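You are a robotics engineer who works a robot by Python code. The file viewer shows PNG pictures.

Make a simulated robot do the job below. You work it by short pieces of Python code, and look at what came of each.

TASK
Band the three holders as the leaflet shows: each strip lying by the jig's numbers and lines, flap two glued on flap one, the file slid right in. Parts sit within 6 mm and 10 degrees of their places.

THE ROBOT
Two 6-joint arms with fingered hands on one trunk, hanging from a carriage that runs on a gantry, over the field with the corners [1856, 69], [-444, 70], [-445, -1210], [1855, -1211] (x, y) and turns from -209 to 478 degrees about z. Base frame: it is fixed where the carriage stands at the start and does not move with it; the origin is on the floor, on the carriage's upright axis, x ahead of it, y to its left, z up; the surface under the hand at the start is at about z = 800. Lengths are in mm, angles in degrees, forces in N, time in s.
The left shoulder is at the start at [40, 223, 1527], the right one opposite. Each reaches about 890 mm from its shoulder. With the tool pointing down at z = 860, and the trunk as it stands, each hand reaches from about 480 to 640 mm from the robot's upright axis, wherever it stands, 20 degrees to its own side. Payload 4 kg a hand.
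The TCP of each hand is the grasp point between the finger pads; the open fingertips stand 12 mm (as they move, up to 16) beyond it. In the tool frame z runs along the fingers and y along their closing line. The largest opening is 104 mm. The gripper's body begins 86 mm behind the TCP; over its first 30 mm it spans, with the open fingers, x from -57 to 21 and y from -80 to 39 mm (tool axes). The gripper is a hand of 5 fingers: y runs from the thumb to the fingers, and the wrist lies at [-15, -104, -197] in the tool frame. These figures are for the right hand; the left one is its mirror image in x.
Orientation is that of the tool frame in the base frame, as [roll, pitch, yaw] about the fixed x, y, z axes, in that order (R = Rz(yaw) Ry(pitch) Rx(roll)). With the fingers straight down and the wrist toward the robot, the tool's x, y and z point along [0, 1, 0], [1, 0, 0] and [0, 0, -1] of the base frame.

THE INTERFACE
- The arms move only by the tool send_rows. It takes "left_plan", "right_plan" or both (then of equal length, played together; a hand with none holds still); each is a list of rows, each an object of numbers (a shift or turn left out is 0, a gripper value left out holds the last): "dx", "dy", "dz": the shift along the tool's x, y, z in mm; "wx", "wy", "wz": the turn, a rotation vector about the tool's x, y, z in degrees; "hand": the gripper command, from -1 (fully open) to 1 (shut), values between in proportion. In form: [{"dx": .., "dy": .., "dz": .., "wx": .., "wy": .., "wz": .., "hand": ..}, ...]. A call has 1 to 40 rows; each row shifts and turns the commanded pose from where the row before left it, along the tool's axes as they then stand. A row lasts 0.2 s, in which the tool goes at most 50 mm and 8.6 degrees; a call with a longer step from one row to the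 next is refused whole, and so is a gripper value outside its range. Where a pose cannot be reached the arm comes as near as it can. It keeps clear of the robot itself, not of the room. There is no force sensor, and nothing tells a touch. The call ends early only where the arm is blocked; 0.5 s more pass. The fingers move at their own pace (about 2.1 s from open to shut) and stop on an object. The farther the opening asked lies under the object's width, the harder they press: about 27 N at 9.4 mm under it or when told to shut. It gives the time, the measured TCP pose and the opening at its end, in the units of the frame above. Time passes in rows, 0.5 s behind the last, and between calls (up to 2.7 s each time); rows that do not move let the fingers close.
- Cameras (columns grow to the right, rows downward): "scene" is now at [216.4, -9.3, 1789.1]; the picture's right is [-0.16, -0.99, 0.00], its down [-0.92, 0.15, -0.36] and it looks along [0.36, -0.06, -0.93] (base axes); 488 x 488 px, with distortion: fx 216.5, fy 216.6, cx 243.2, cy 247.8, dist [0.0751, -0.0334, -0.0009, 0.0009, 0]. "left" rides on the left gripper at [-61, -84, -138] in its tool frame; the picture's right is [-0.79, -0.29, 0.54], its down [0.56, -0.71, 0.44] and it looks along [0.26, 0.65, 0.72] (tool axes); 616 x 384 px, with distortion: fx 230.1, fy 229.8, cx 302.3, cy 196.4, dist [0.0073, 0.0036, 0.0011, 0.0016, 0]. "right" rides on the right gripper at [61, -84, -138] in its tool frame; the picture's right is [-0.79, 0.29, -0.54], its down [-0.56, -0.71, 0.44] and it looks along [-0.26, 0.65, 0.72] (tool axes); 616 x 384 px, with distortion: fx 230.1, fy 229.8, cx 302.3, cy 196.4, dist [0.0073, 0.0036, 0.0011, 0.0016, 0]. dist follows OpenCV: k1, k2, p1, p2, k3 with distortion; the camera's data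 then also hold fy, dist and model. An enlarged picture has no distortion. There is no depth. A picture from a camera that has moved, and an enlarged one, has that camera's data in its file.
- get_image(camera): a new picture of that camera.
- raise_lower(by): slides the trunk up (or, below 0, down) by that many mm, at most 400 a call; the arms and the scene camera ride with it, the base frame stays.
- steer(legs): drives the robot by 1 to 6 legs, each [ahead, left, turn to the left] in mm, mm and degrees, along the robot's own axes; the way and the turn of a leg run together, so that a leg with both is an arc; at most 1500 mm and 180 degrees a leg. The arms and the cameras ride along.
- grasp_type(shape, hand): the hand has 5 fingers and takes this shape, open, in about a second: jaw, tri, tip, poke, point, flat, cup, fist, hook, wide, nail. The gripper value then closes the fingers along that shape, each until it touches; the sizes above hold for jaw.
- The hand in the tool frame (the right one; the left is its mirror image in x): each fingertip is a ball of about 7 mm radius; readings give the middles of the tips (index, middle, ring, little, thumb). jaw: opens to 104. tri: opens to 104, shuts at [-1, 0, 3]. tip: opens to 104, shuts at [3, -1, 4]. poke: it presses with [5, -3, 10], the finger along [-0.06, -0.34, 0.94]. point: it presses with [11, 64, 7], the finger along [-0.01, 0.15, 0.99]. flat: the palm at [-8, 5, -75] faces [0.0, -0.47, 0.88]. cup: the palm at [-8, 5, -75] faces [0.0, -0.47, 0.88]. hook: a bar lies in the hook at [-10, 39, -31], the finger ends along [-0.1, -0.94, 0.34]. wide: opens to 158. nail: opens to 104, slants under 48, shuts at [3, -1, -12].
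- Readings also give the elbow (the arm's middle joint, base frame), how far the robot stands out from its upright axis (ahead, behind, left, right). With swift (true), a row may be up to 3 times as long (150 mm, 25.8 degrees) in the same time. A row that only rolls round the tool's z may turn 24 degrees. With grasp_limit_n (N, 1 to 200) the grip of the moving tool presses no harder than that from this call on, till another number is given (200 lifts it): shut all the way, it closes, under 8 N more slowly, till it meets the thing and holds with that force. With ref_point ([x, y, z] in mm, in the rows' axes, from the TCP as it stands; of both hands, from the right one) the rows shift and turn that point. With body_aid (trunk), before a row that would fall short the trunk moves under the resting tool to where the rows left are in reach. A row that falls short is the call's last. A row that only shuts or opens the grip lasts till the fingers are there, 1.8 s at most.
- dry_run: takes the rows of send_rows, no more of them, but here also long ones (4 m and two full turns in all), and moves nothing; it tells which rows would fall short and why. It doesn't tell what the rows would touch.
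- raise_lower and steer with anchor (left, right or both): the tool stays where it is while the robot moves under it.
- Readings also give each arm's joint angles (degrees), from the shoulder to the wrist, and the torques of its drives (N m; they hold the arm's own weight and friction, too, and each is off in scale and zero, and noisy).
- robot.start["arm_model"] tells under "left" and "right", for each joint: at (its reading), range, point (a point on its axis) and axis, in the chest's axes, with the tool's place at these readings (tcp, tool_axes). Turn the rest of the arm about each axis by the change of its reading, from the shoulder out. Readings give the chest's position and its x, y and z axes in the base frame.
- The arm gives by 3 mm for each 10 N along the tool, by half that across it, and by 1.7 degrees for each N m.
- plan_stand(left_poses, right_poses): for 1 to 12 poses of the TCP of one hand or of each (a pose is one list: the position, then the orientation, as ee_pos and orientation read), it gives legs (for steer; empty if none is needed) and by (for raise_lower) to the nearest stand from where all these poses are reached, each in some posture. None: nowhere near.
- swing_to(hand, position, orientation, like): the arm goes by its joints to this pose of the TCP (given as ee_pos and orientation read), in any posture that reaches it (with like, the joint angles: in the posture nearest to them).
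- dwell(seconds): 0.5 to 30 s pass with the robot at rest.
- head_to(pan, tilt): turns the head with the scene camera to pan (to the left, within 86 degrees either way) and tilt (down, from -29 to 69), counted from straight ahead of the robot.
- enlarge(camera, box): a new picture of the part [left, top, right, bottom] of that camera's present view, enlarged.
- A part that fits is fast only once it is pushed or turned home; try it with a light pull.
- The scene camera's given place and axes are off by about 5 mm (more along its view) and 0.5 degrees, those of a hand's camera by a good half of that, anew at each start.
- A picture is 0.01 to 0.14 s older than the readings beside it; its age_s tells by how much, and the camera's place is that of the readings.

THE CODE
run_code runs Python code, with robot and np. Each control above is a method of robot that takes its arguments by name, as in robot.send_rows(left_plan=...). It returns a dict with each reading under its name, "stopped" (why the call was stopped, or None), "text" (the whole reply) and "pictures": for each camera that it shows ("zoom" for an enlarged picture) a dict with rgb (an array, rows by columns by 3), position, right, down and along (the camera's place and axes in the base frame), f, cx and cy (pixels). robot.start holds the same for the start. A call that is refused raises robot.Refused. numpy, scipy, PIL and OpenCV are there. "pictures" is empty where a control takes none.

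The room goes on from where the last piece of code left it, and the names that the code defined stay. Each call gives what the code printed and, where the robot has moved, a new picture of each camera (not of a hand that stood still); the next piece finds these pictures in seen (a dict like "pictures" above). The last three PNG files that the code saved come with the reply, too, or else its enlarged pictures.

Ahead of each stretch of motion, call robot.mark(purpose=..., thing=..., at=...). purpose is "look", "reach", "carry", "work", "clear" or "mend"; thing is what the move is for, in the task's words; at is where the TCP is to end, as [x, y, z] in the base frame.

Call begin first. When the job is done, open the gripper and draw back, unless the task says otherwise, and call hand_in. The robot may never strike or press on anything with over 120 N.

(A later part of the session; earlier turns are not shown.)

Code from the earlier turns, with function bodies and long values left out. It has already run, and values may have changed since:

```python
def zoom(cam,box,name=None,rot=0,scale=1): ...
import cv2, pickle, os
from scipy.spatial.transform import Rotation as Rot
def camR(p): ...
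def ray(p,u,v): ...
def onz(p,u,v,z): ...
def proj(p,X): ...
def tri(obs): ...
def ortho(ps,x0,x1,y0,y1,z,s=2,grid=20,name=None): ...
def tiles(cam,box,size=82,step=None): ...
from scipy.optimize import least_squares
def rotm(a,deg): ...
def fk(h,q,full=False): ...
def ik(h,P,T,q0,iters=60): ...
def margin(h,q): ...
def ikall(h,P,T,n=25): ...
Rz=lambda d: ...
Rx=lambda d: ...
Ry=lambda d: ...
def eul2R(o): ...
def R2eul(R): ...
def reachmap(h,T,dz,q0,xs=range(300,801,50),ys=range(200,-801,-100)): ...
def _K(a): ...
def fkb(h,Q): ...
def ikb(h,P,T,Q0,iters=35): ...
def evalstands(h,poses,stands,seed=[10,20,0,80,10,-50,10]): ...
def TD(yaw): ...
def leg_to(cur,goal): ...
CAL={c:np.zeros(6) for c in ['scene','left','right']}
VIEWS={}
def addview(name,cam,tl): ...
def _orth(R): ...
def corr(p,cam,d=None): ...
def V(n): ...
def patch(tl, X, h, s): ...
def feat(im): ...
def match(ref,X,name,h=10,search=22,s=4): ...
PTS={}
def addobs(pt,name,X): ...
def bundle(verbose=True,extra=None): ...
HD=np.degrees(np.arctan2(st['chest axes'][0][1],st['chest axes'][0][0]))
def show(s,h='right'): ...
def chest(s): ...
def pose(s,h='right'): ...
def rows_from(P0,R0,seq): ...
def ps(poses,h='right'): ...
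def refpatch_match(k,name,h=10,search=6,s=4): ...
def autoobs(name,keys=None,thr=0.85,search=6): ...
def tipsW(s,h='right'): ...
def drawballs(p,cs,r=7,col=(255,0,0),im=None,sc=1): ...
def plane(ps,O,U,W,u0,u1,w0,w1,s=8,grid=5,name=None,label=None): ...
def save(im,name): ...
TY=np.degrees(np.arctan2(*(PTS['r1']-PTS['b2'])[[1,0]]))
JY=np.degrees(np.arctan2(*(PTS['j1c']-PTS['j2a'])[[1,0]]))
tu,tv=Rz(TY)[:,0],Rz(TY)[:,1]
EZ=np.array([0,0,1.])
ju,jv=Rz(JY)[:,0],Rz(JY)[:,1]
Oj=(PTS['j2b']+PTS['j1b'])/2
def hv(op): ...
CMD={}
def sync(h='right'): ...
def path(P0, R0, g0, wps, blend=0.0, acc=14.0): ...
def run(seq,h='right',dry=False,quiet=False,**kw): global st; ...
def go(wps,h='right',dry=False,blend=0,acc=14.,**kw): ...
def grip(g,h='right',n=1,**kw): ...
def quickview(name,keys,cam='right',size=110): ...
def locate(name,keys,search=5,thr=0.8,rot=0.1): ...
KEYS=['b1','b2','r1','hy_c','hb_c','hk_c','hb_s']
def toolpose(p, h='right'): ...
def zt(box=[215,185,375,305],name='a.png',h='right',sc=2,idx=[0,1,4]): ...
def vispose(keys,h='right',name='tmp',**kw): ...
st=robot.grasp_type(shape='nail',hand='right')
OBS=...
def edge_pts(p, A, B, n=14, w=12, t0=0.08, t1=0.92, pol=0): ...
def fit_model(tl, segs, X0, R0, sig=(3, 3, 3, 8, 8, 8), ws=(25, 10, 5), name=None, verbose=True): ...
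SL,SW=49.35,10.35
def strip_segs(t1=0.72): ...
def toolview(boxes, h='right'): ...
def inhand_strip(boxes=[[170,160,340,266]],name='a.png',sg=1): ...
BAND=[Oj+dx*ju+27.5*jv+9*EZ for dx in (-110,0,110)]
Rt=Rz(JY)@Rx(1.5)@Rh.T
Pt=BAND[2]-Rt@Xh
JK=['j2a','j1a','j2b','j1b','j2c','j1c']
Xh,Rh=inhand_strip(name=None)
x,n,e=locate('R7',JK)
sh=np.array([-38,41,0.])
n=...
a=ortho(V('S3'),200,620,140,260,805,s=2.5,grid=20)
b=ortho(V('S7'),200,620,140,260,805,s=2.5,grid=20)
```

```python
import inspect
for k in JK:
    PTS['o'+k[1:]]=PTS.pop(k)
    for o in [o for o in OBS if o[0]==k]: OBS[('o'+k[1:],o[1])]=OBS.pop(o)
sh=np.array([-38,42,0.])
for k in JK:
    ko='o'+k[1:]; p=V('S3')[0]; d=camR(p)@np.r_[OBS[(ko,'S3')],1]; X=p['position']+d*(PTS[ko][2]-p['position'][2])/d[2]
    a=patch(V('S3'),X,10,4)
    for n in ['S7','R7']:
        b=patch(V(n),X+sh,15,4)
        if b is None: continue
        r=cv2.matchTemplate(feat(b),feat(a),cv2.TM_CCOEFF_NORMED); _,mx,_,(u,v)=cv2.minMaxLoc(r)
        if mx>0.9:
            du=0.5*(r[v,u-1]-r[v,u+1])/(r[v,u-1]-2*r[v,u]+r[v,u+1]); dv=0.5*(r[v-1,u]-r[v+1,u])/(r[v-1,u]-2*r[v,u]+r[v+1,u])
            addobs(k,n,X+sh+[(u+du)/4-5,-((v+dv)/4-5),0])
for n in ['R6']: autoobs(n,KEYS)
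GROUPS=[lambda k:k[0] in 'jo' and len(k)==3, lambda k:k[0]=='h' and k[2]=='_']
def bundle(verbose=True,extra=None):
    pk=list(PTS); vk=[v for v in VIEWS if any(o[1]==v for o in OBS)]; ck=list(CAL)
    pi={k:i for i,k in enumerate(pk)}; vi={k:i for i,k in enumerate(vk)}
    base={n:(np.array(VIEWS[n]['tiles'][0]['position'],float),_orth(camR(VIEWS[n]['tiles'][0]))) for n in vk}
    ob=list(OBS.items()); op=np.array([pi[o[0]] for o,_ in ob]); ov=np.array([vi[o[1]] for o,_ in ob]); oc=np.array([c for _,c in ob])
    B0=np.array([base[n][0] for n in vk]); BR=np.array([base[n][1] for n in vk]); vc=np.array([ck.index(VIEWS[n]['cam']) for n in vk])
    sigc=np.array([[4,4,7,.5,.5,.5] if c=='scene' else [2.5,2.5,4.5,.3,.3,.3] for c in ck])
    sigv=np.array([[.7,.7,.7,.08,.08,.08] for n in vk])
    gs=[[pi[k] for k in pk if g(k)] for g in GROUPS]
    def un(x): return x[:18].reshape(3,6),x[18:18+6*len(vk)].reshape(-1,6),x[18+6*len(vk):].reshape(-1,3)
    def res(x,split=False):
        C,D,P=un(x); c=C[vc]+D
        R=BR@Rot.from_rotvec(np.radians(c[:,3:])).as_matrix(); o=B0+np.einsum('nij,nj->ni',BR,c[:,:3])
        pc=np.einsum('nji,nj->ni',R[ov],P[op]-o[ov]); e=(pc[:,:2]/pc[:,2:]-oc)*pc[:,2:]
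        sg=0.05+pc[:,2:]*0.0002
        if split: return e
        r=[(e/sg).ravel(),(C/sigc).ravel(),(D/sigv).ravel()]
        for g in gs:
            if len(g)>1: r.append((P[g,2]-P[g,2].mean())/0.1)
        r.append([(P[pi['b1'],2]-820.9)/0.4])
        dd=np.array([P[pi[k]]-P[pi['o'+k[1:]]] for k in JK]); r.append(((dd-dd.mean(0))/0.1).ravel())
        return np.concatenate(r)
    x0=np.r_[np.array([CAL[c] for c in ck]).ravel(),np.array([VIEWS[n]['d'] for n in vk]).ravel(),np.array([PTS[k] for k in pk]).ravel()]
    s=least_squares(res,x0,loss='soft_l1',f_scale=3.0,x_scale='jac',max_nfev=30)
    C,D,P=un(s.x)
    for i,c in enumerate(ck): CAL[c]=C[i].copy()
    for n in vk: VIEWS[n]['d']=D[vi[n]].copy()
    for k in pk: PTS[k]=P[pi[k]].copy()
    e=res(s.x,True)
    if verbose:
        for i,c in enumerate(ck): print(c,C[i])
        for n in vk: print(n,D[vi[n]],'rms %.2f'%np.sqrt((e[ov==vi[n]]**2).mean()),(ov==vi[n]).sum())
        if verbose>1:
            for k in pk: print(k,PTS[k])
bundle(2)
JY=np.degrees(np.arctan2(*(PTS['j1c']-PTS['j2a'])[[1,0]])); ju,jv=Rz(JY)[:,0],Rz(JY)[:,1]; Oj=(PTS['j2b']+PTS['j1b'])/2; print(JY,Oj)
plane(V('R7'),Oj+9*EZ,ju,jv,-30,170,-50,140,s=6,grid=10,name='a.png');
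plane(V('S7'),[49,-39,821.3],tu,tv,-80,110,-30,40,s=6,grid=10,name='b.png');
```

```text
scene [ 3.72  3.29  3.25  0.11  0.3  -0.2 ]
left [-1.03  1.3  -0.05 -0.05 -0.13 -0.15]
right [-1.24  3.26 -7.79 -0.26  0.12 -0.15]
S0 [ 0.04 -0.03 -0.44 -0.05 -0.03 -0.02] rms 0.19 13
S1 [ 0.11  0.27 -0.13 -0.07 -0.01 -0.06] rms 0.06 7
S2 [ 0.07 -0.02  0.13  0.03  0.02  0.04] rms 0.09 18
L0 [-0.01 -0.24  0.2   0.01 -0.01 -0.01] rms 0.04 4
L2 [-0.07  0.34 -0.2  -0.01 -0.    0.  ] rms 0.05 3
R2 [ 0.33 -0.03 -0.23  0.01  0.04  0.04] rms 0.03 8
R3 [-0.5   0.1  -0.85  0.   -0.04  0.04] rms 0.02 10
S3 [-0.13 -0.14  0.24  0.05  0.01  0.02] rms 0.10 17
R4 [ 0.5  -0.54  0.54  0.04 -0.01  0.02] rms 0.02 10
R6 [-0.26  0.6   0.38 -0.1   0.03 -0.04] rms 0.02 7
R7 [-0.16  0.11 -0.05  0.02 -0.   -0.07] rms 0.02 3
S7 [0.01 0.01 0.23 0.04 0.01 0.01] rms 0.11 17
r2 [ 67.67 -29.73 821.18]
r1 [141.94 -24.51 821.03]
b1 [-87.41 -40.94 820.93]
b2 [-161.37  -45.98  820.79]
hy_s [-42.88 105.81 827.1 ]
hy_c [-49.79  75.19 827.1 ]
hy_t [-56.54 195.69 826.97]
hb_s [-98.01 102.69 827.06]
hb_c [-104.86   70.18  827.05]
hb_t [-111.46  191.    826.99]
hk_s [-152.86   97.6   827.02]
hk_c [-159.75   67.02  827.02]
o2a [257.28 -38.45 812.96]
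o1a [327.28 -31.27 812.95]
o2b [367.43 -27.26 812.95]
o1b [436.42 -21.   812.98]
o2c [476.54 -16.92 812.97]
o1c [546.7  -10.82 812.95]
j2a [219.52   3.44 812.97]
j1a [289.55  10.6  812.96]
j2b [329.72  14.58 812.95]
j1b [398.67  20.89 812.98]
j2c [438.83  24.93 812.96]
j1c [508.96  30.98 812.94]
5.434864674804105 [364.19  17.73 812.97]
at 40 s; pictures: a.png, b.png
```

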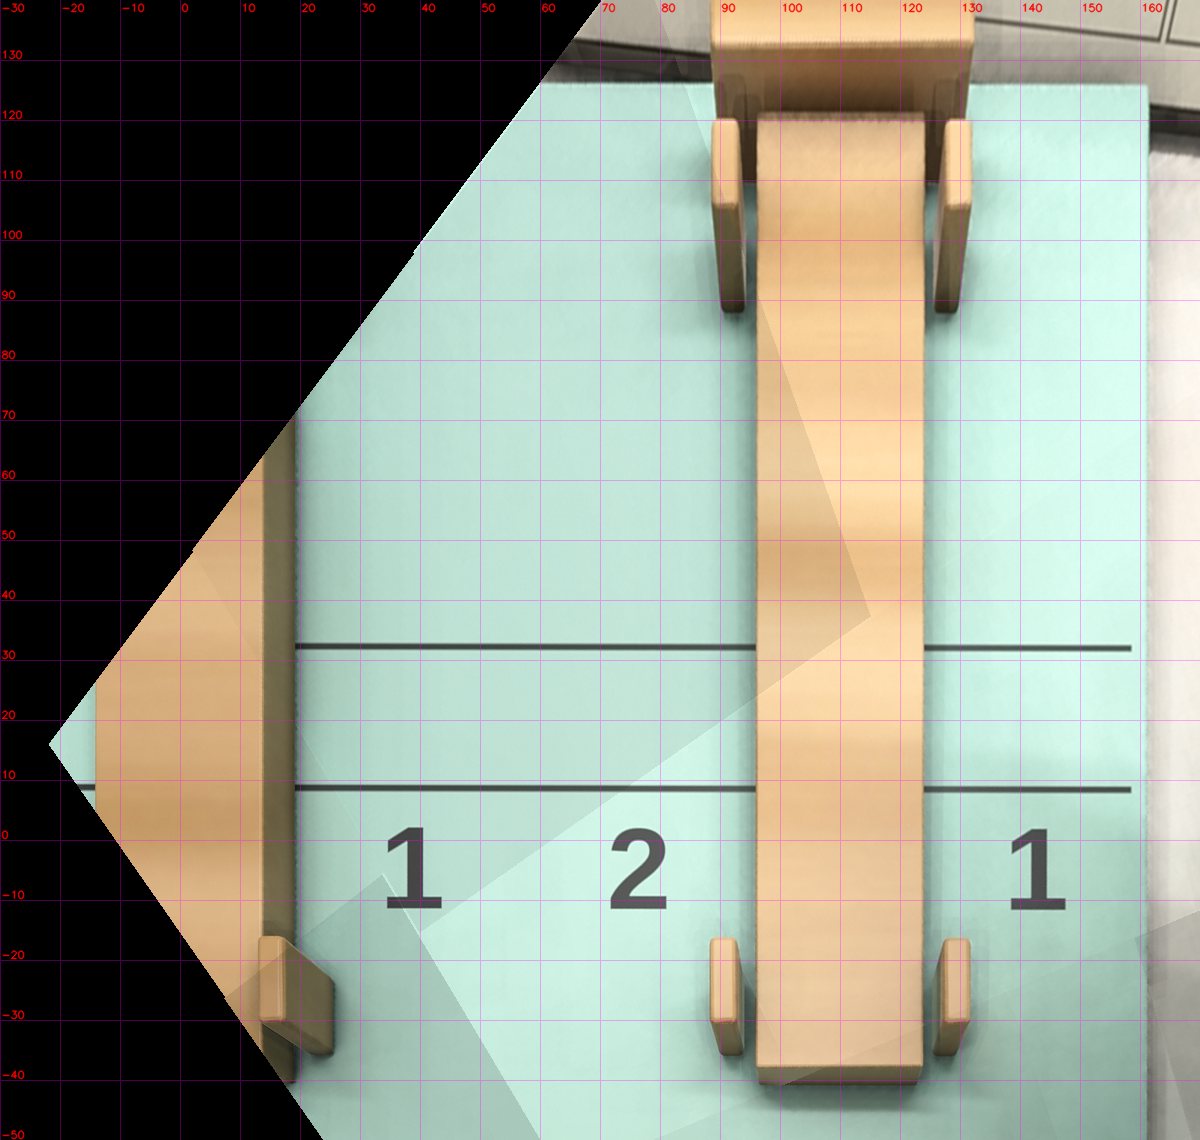

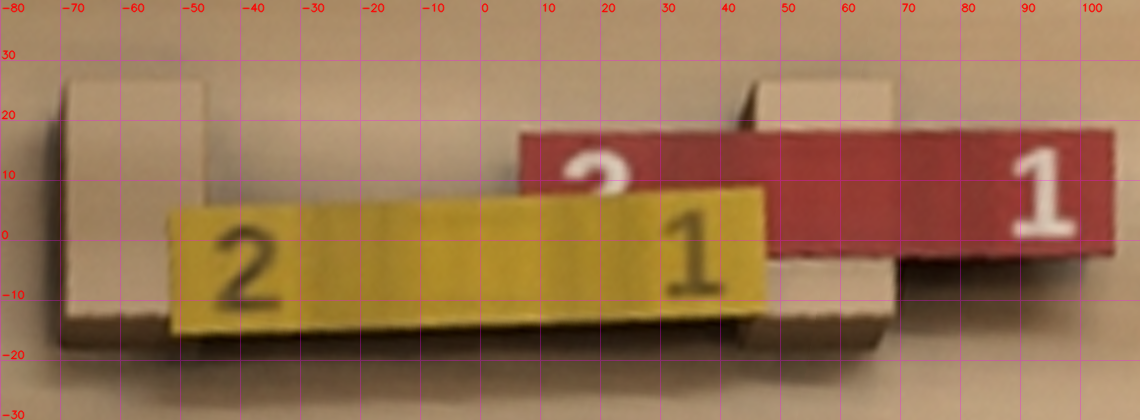

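```python
BAND=[Oj+dx*ju+27.5*jv+9.3*EZ for dx in (-110,0,110)]
Cs=np.array([49,-39,821.3])-2.25*tu-3.3*tv; sy=TY+1.9
G=Cs-5*Rz(sy)[:,0]; Rg=TD(sy-10)
tgt=G-Rg@np.array([3.6,-1.0,0]); tgt[2]=815
robot.mark(purpose='mend',thing='yellow strip',at=tgt.tolist())
go([dict(p=CMD['right'][0]+[-30,-10,28]),dict(p=tgt+[40,0,42],R=Rg,g=hv(32),v=45),dict(p=tgt+[0,0,22],v=20)],blend=25)
P,R=vispose(KEYS)
addview('tmp2','right',[zoom('right',[230,170,400,276])]); VIEWS['tmp2']['d']=VIEWS['tmp']['d']
Xs,Rs=fit_model(V('tmp2'),[((-SL,SW,0),(SL,SW,0),0.03,0.5),((-SL,-SW,0),(SL,-SW,0),0.03,0.4),((-SL,-SW,0),(-SL,SW,0))],Cs,Rz(sy),sig=(3,3,0.3,0.5,0.5,3),name='a.png'); print(Cs,sy)
```

```text
stopped: None | t 43.6 | pos [43.9, -43.9, 835.3] ori [-179.8, -0.1, 175.8] open 31.7 nail
   q [11.8, -1.3, 0.0, 87.5, -20.9, -68.1, 34.0] chest [15.6, -669.4, 1322.9] tips [[8.6, 22.2, -11.9], [-9.6, -4.0, -46.5], [-26.1, -7.6, -55.8], [-42.1, -9.8, -61.8], [0.1, -23.9, -13.0]]
   rows 15 meas-cmd [-1.78 -1.67 -1.7 ] rot [-0.19  0.11 -0.22]
vis [ 43.73 -43.65 835.35] [-179.67   -0.24  175.81] n 5 rms 0.03 read [ 43.26 -44.24 834.57] vis-cmd [-1.95 -1.42 -1.65]
fit [ 46.46 -42.68 821.48] eul [1.29 0.27 6.02] n 32 median err 0.05 inl 0.97
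[ 46.99 -42.45 821.3 ] 6.022251449613162
at 44 s; pictures: scene, right, a.png
```

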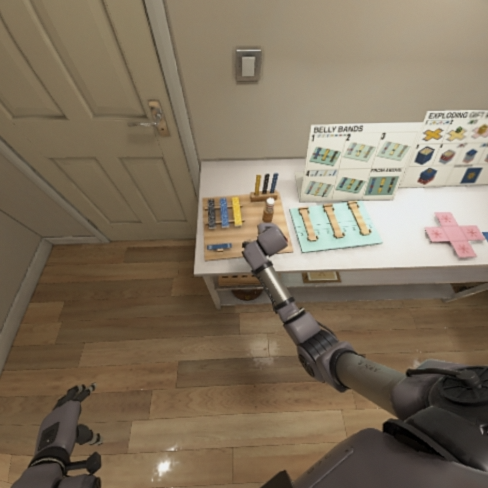

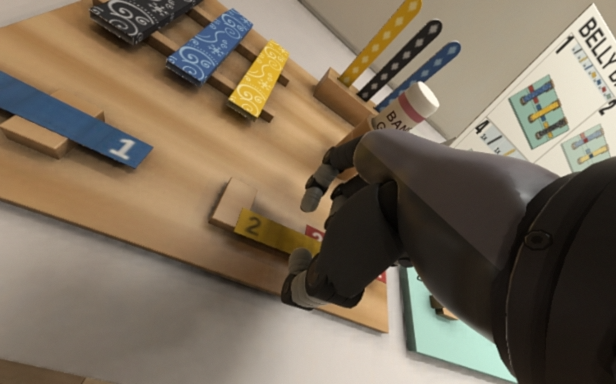

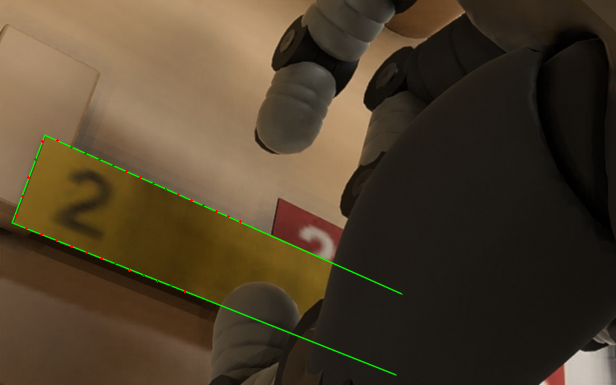

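```python
CMD['right']=(CMD['right'][0]+[-1.3,-1.2,-0.8],CMD['right'][1])
G=Xs-5*Rs[:,0]; tgt=G-Rg@np.array([3.6,-1.0,0]); tgt[2]=814
go([dict(p=tgt,v=7)],quiet=True)
P,R=vispose(KEYS)
grip(1.0,grasp_limit_n=4)
zt([200,170,380,310]);
```

```text
vis [ 44.79 -42.04 812.86] [-179.73   -0.32  175.8 ] n 4 rms 0.02 read [ 44.95 -42.76 812.43] vis-cmd [-0.36  0.42 -1.14]
stopped: None | t 46.5 | pos [45.2, -41.4, 814.9] ori [-179.8, -0.1, 175.8] open 11.1 nail
   q [11.6, -0.9, 0.0, 83.6, -21.2, -64.2, 35.6] chest [15.5, -669.4, 1322.9] tips [[7.2, 10.2, -12.3], [-10.2, -4.1, -51.9], [-26.3, -6.8, -59.8], [-41.5, -9.8, -67.1], [-0.4, -17.4, -12.7]]
   rows 1 meas-cmd [0.05 1.06 0.9 ] rot [-0.19  0.11 -0.22]
at 47 s; pictures: scene, right, a.png
```

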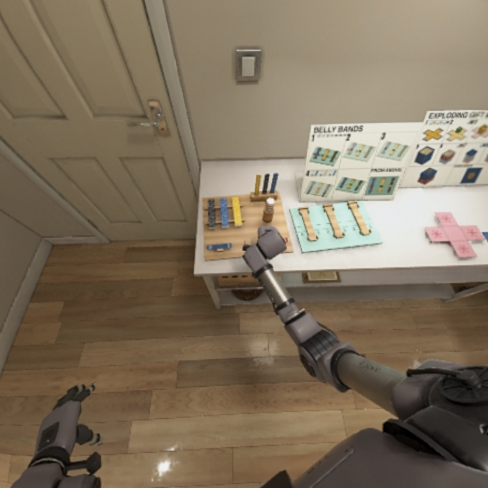

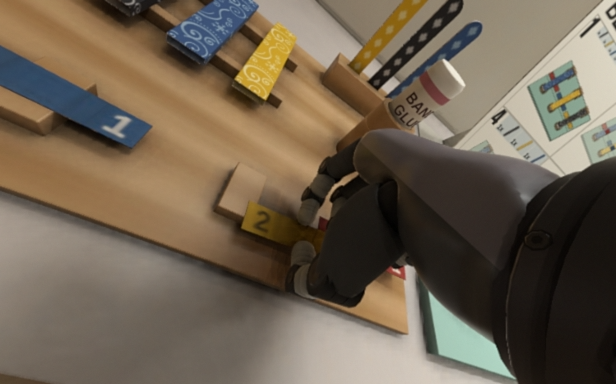

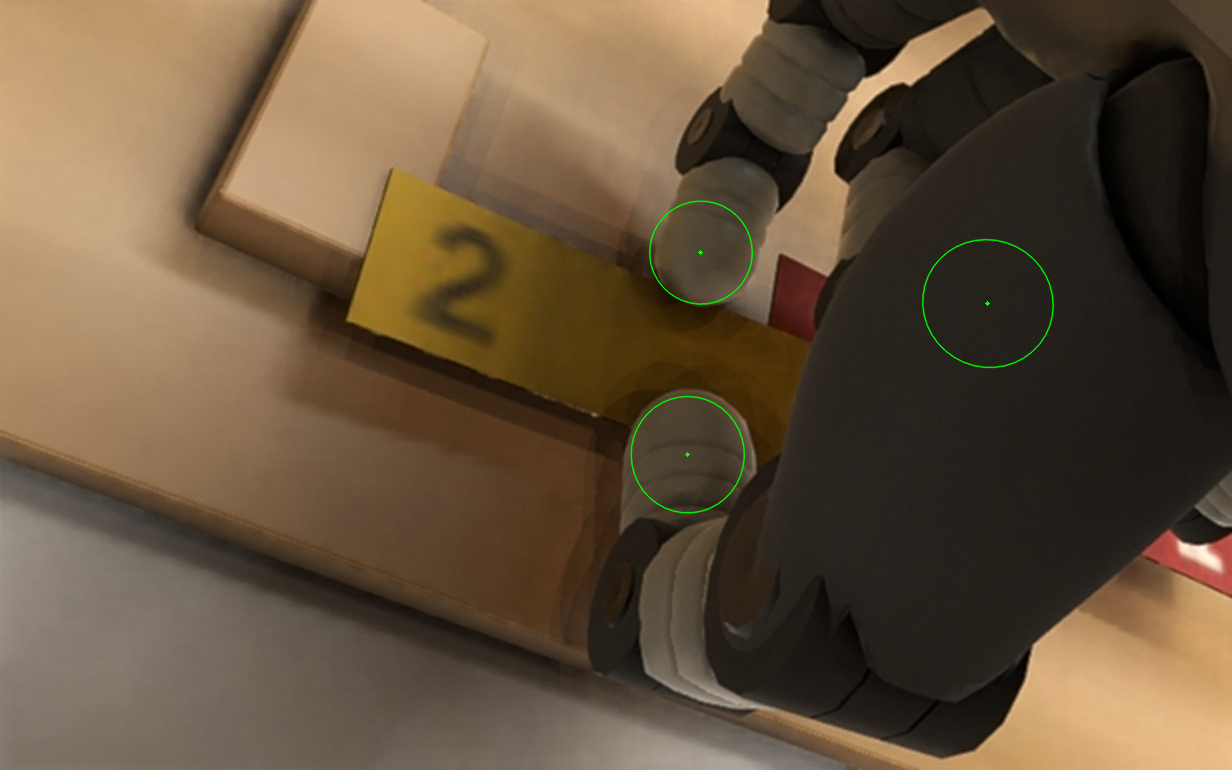

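```python
robot.mark(purpose='carry',thing='yellow strip',at=[470,54,815])
go([dict(p=CMD['right'][0]+[0,0,30],v=8)])
def inhand_mid(off=-5,name='a.png'):
    tl=toolview([[215,170,375,270]]); Rn=np.diag([-1,1,-1.])@Rz(10); X0=np.array([3.6,-3.0,-7.])-off*Rn[:,0]
    return fit_model(tl,[((-SL,SW,0),(SL,SW,0),0.03,0.36),((-SL,SW,0),(SL,SW,0),0.52,0.62),((-SL,-SW,0),(SL,-SW,0),0.03,0.36),((-SL,-SW,0),(-SL,SW,0))],X0,Rn,sig=(3,3,1.5,5,5,8),name=name)
Xh,Rh=inhand_mid(); print(R2eul(CMD['right'][1]@Rh))
zt([200,170,380,310],'b.png',idx=[]);
```

```text
stopped: None | t 47.8 | pos [45.2, -41.6, 844.2] ori [-179.8, -0.1, 175.8] open 11.3 nail
   q [12.2, -0.9, 0.0, 88.6, -20.3, -69.4, 33.5] chest [15.6, -669.5, 1322.9] tips [[7.2, 10.2, -12.3], [-10.1, -3.4, -53.9], [-27.1, -6.1, -60.9], [-42.4, -8.5, -67.5], [-0.4, -17.4, -12.7]]
   rows 4 meas-cmd [0.05 0.86 0.2 ] rot [-0.19  0.11 -0.22]
fit [-2.24 -2.91 -7.87] eul [-176.29    0.05  167.  ] n 30 median err 0.06 inl 0.93
[ 3.71 -0.05  9.02]
at 48 s; pictures: scene, right, a.png, b.png
```

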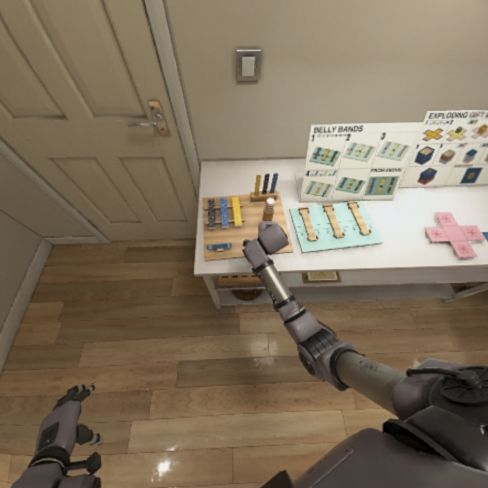

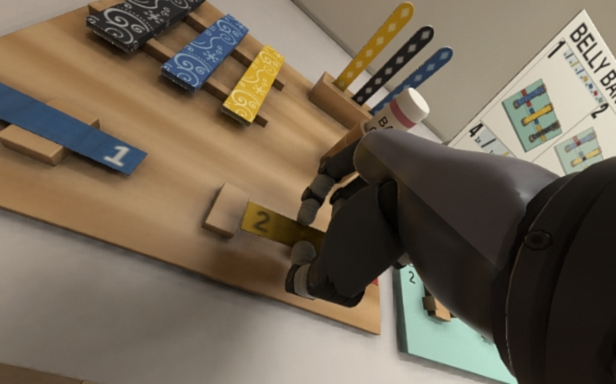

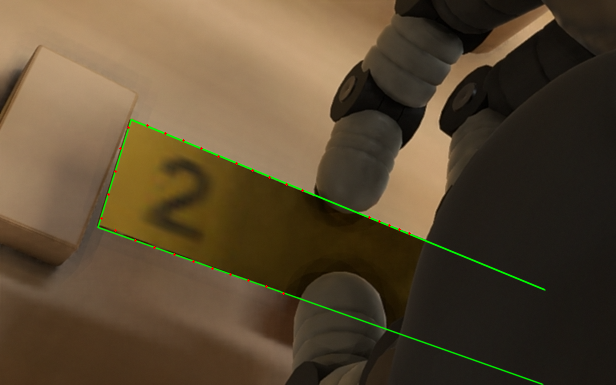

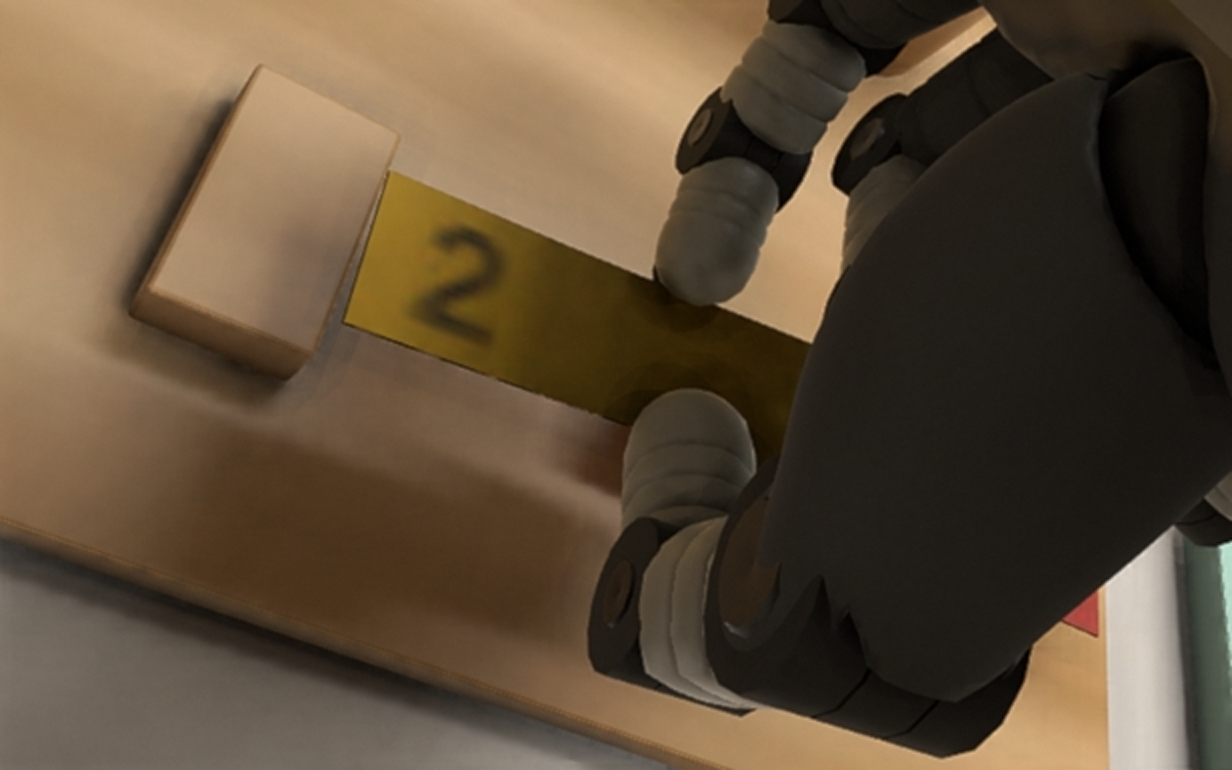

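```python
Rt=Rz(JY-9.02)@CMD['right'][1]; Pt=BAND[2]-Rt@Xh; print(Pt)
robot.mark(purpose='carry',thing='yellow strip',at=Pt.tolist())
go([dict(p=Pt+[-25,-5,34],R=Rt,v=35),dict(p=Pt+[0,0,16],v=15)],blend=20,acc=9)
P,R=vispose(JK)
Xh,Rh=inhand_mid(); 
Xw,Rw=P+R@Xh,R@Rh; print('strip in jig frame',Rz(JY).T@(Xw-BAND[2]),R2eul(Rz(JY).T@Rw))
```

```text
[469.25  58.71 814.4 ]
stopped: None | t 51.7 | pos [470.9, 59.5, 832.4] ori [-179.8, 0.0, 172.4] open 4.6 nail
   q [11.5, 48.8, 0.0, 54.3, 41.2, -41.3, 12.6] chest [15.5, -669.4, 1322.9] tips [[6.2, 4.4, -12.4], [-10.3, -3.7, -51.1], [-26.2, -7.2, -59.0], [-42.3, -10.1, -64.6], [0.5, -12.9, -13.1]]
   rows 17 meas-cmd [1.65 0.79 2.  ] rot [-0.2   0.03 -0.04]
vis [470.2   60.15 831.67] [-179.89    0.07  172.49] n 3 rms 0.05 read [468.8   60.44 830.97] vis-cmd [0.94 1.44 1.27]
fit [-3.08 -0.16 -7.5 ] eul [170.5   -2.61 162.94] n 27 median err 0.04 inl 0.96
strip in jig frame [ 2.5   3.86 16.9 ] [-9.62  2.58  4.11]
at 52 s; pictures: scene, right, a.png
```

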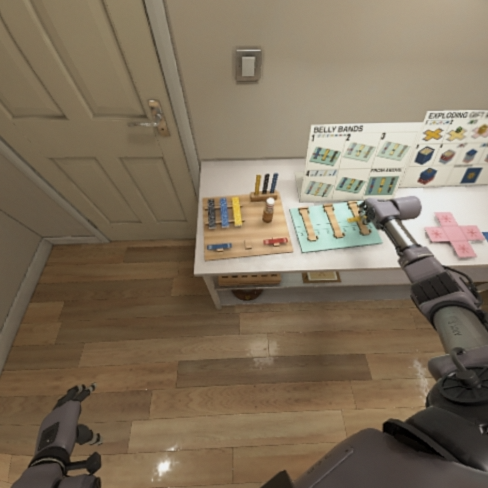

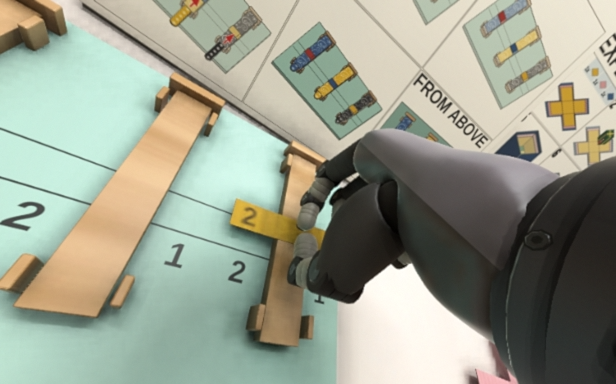

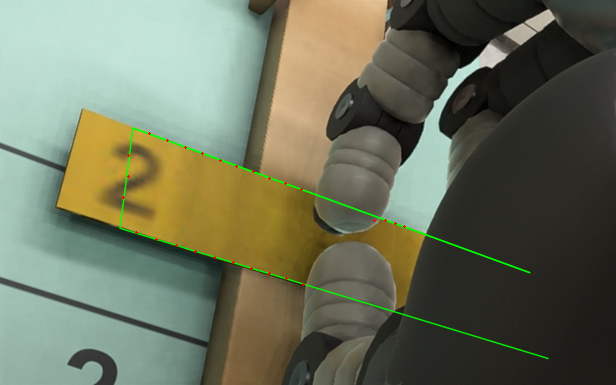

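```python
addview('tmp2','right',tiles('right',[200,170,380,290],size=130)); VIEWS['tmp2']['d']=VIEWS['tmp']['d']
addview('tmp3','scene',[zoom('scene',[315,175,397,257])])
save(np.vstack([plane(V(n),BAND[2],ju,jv,-70,70,-35,35,s=7,grid=5,label=n) for n in ['tmp2','tmp3']]),'a.png')
zt([200,170,380,310],'b.png',idx=[]);
```

```text
at 52 s; pictures: a.png, b.png
```

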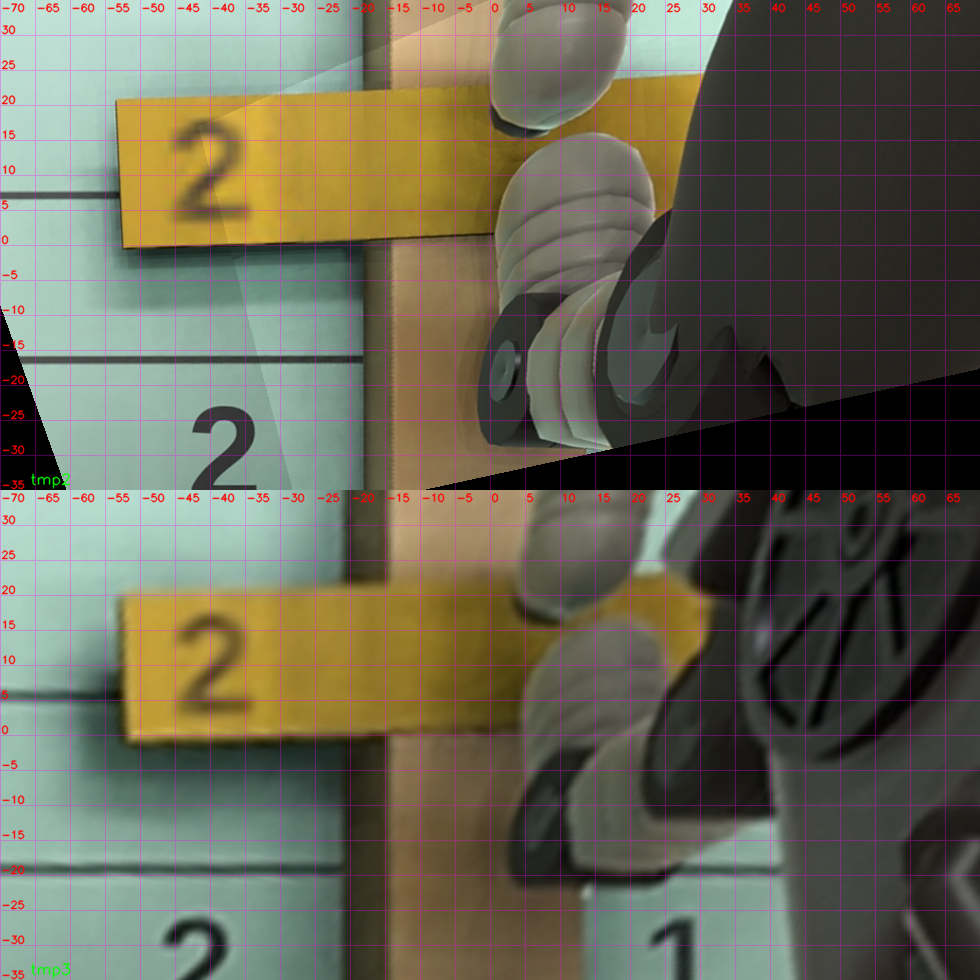

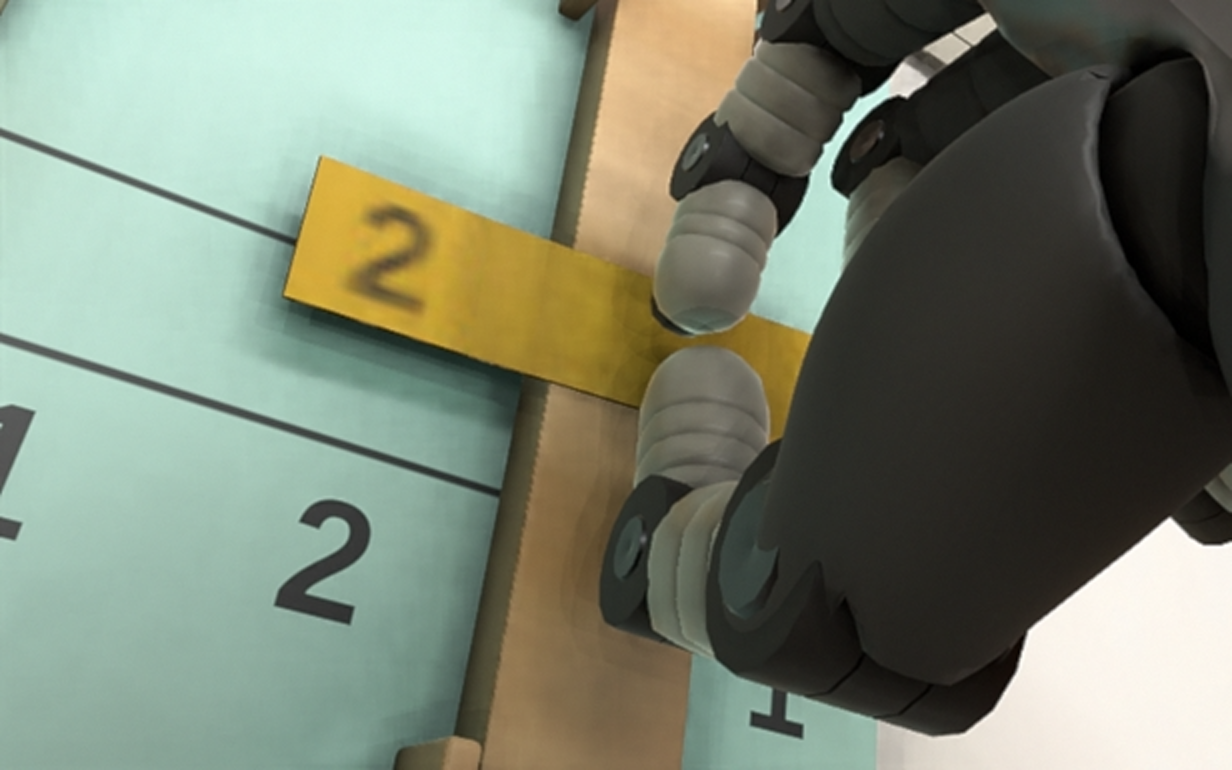

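```python
X0=BAND[2]-3.6*ju+12.5*jv
Xs,Rs=fit_model(V('tmp2'),[((-SL,SW,0),(SL,SW,0),0.03,0.5),((-SL,-SW,0),(SL,-SW,0),0.03,0.5),((-SL,-SW,0),(-SL,SW,0))],X0,Rz(JY+2.5),sig=(2,2,0.5,1,1,3),ws=(10,5))
print(Rz(JY).T@(Xs-BAND[2]))
sy=R2eul(Rs)[2]; G=Xs+35*Rs[:,0]; Rg=TD(sy-11)
tgt=G-Rg@np.array([3.6,-1.0,0]); tgt[2]=822.2+2.3-12.5
robot.mark(purpose='mend',thing='yellow strip',at=tgt.tolist())
go([dict(p=tgt+[-8,-2,20],R=Rg,g=hv(32),v=10),dict(p=tgt+[0,0,12],v=7),dict(p=tgt,v=6)],blend=6)
P,R=vispose(JK); print(tgt)
zt([200,170,380,310]);
```

```text
fit [465.85  66.99 822.66] eul [1.54 1.96 8.86] n 103 median err 0.05 inl 1.00
[-4.13 11.91  0.4 ]
stopped: None | t 53.4 | pos [502.6, 72.3, 818.8] ori [-180.0, -0.1, 177.8] open 31.5 nail
   q [38.0, 47.5, 0.0, 17.6, 56.1, -37.1, -29.3] chest [16.8, -671.0, 1321.8] tips [[8.6, 21.8, -12.2], [-10.4, -3.7, -46.6], [-25.7, -7.2, -55.3], [-41.3, -10.5, -61.4], [0.9, -23.8, -13.6]]
   rows 7 meas-cmd [-1.45 -0.94  6.8 ] rot [ 0.    0.1  -0.06]
vis [502.17  72.78 818.52] [-179.86   -0.18  177.65] n 2 rms 0.01 read [501.44  73.   818.09] vis-cmd [-1.88 -0.46  6.52]
[504.05  73.24 812.  ]
at 53 s; pictures: scene, right, a.png
```

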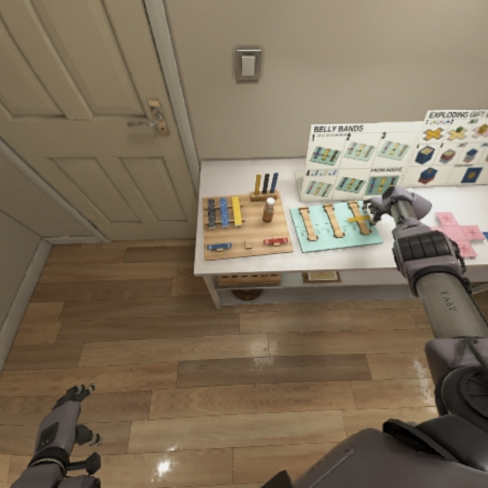

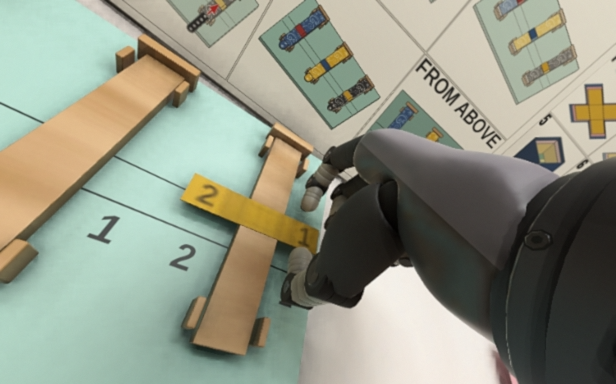

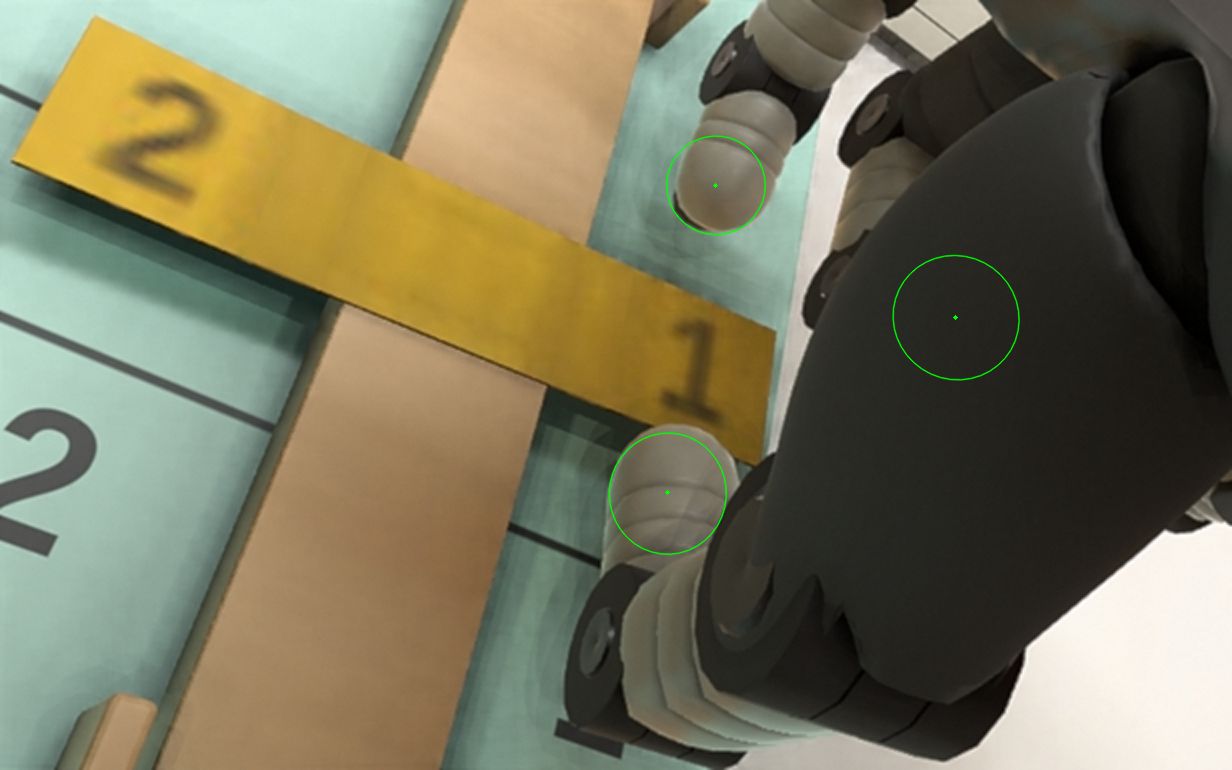

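```python
C,RC=chest(st)
for z in [1320,1280,1250,1220]:
    sc,Q=evalstands('right',[(tgt,Rg),((139,-24,812),TD(-7)),((139,-24,850),TD(-7))],[(C[0],C[1],HD,z)]); print(z,np.round(sc),np.round(Q[0]).tolist())
st=robot.raise_lower(by=-65,anchor='right'); show(st)
P,R=vispose(JK)
zt([200,170,380,310]);
```

```text
1320 [[-18.  35.  36.]] [[24.0, 48.0, 0.0, 35.0, 55.0, -39.0, -15.0], [8.0, 12.0, 0.0, 87.0, -10.0, -64.0, 38.0], [8.0, 13.0, 0.0, 93.0, -9.0, -71.0, 37.0]]
1280 [[41. 36. 37.]] [[21.0, 52.0, 0.0, 43.0, 54.0, -43.0, -9.0], [8.0, 13.0, 0.0, 94.0, -8.0, -72.0, 37.0], [9.0, 14.0, 0.0, 99.0, -7.0, -78.0, 36.0]]
1250 [[49. 37. 32.]] [[15.0, 55.0, 0.0, 51.0, 54.0, -45.0, -2.0], [9.0, 14.0, 0.0, 98.0, -7.0, -77.0, 36.0], [11.0, 15.0, 0.0, 103.0, -6.0, -83.0, 35.0]]
1220 [[56. 33. 27.]] [[11.0, 59.0, 0.0, 58.0, 56.0, -47.0, 3.0], [11.0, 15.0, 0.0, 102.0, -6.0, -82.0, 35.0], [13.0, 16.0, 0.0, 106.0, -5.0, -88.0, 34.0]]
stopped: None | t 54.5 | pos [501.4, 70.6, 819.2] ori [-180.0, 0.0, 177.7] open 31.5 nail
   q [50.2, 48.1, 0.0, 3.1, 55.9, -35.3, -40.0] chest [17.3, -669.7, 1307.4] tips [[8.6, 21.8, -12.2], [-10.4, -3.7, -46.6], [-25.7, -7.2, -55.3], [-41.3, -10.5, -61.4], [0.9, -23.8, -13.6]]
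vis [502.25  72.04 818.5 ] [-179.98   -0.06  177.63] n 2 rms 0.00 read [502.28  71.76 818.1 ] vis-cmd [-1.8 -1.2  6.5]
at 54 s; pictures: scene, left, a.png
```

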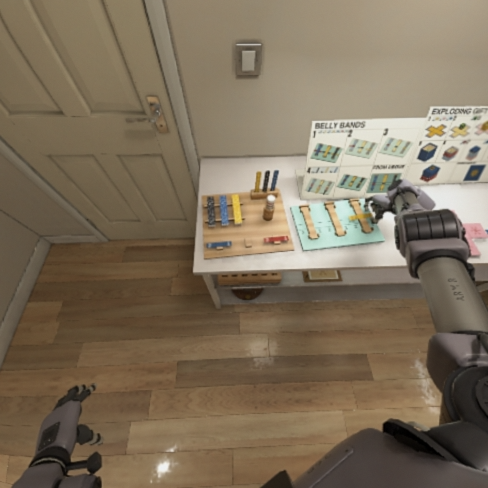

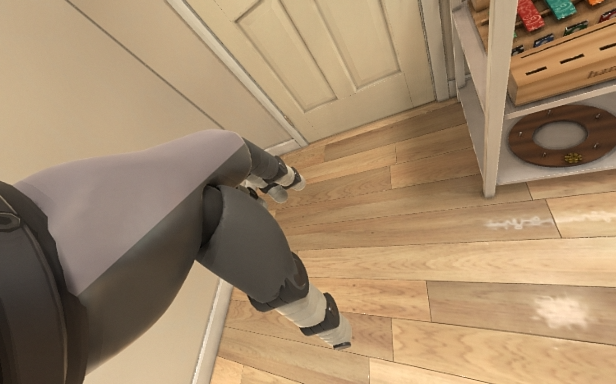

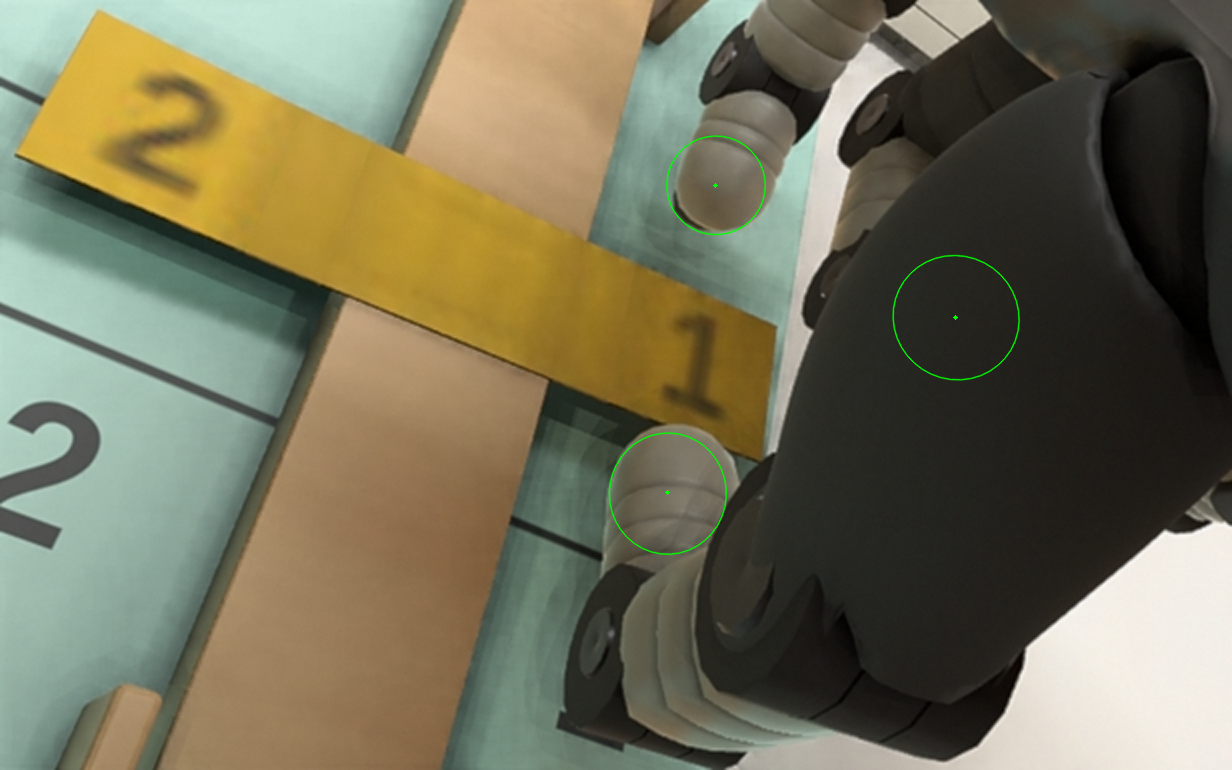

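```python
C,RC=chest(st); q0=np.array(st['right_joint angles'])
sc,Q=evalstands('right',[(tgt+[0,0,15],Rg)],[(C[0],C[1],HD,1250)]); q1=Q[0,0]; print(np.round(q1))
P00=fk('right',q0)[0]
for s in np.linspace(0,1,9):
    P,T=fk('right',q0+(q1-q0)*s); print(np.round(q0+(q1-q0)*s),np.round(RC@(P-P00),1),np.round(R2eul(RC@T)))
```

```text
[ 13.  58.   0.  56.  55. -46.   1.]
[ 50.  48.   0.   3.  56. -35. -40.] [0. 0. 0.] [180.  -0. 178.]
[ 45.  49.   0.  10.  56. -37. -35.] [16.5  4.7  9.1] [179.   0. 177.]
[ 41.  50.   0.  16.  56. -38. -30.] [28.4  8.4 19.1] [179.   0. 176.]
[ 36.  52.   0.  23.  56. -39. -24.] [35.6 11.1 29.3] [178.   1. 175.]
[ 31.  53.   0.  29.  56. -41. -19.] [37.8 12.7 39.2] [178.   1. 175.]
[ 27.  54.   0.  36.  55. -42. -14.] [35.2 12.8 48.2] [178.   1. 176.]
[ 22.  55.   0.  42.  55. -44.  -9.] [27.9 11.1 55.8] [178.   1. 176.]
[ 17.  56.   0.  49.  55. -45.  -4.] [16.2  7.3 61.5] [179.   0. 177.]
[ 13.  58.   0.  56.  55. -46.   1.] [ 0.5  0.7 65.2] [-180.    0.  178.]
at 54 s; pictures: none, as the robot has not moved
```

```python
st=robot.swing_to(hand='right',position=(tgt+[0,0,15+57]).tolist(),orientation=R2eul(Rg).tolist(),like=q1.tolist()); show(st)
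st=robot.raise_lower(by=-57); show(st)
sync(); P,R=vispose(JK); CMD['right']=(P,R)
zt([200,170,380,310]);
```

```text
stopped: None | t 56.5 | pos [503.2, 73.6, 884.5] ori [180.0, 0.0, 177.8] open 31.5 nail
   q [12.8, 57.6, 0.0, 55.6, 55.0, -46.5, 1.6] chest [15.9, -670.5, 1303.1] tips [[8.6, 21.8, -12.2], [-10.4, -3.7, -46.6], [-25.7, -7.2, -55.3], [-41.3, -10.5, -61.4], [0.9, -23.8, -13.6]]
stopped: None | t 57.8 | pos [504.1, 72.9, 827.6] ori [180.0, 0.0, 177.8] open 31.5 nail
   q [12.6, 57.7, 0.0, 55.7, 55.1, -46.4, 1.7] chest [15.5, -670.6, 1248.9] tips [[8.6, 21.8, -12.2], [-10.4, -3.7, -46.6], [-25.7, -7.2, -55.3], [-41.3, -10.5, -61.4], [0.9, -23.8, -13.6]]
vis [503.76  73.65 826.62] [179.89  -0.06 177.58] n 2 rms 0.01 read [502.86  72.09 825.68] vis-cmd [-0.34  0.75 -0.98]
at 58 s; pictures: scene, right, left, a.png
```

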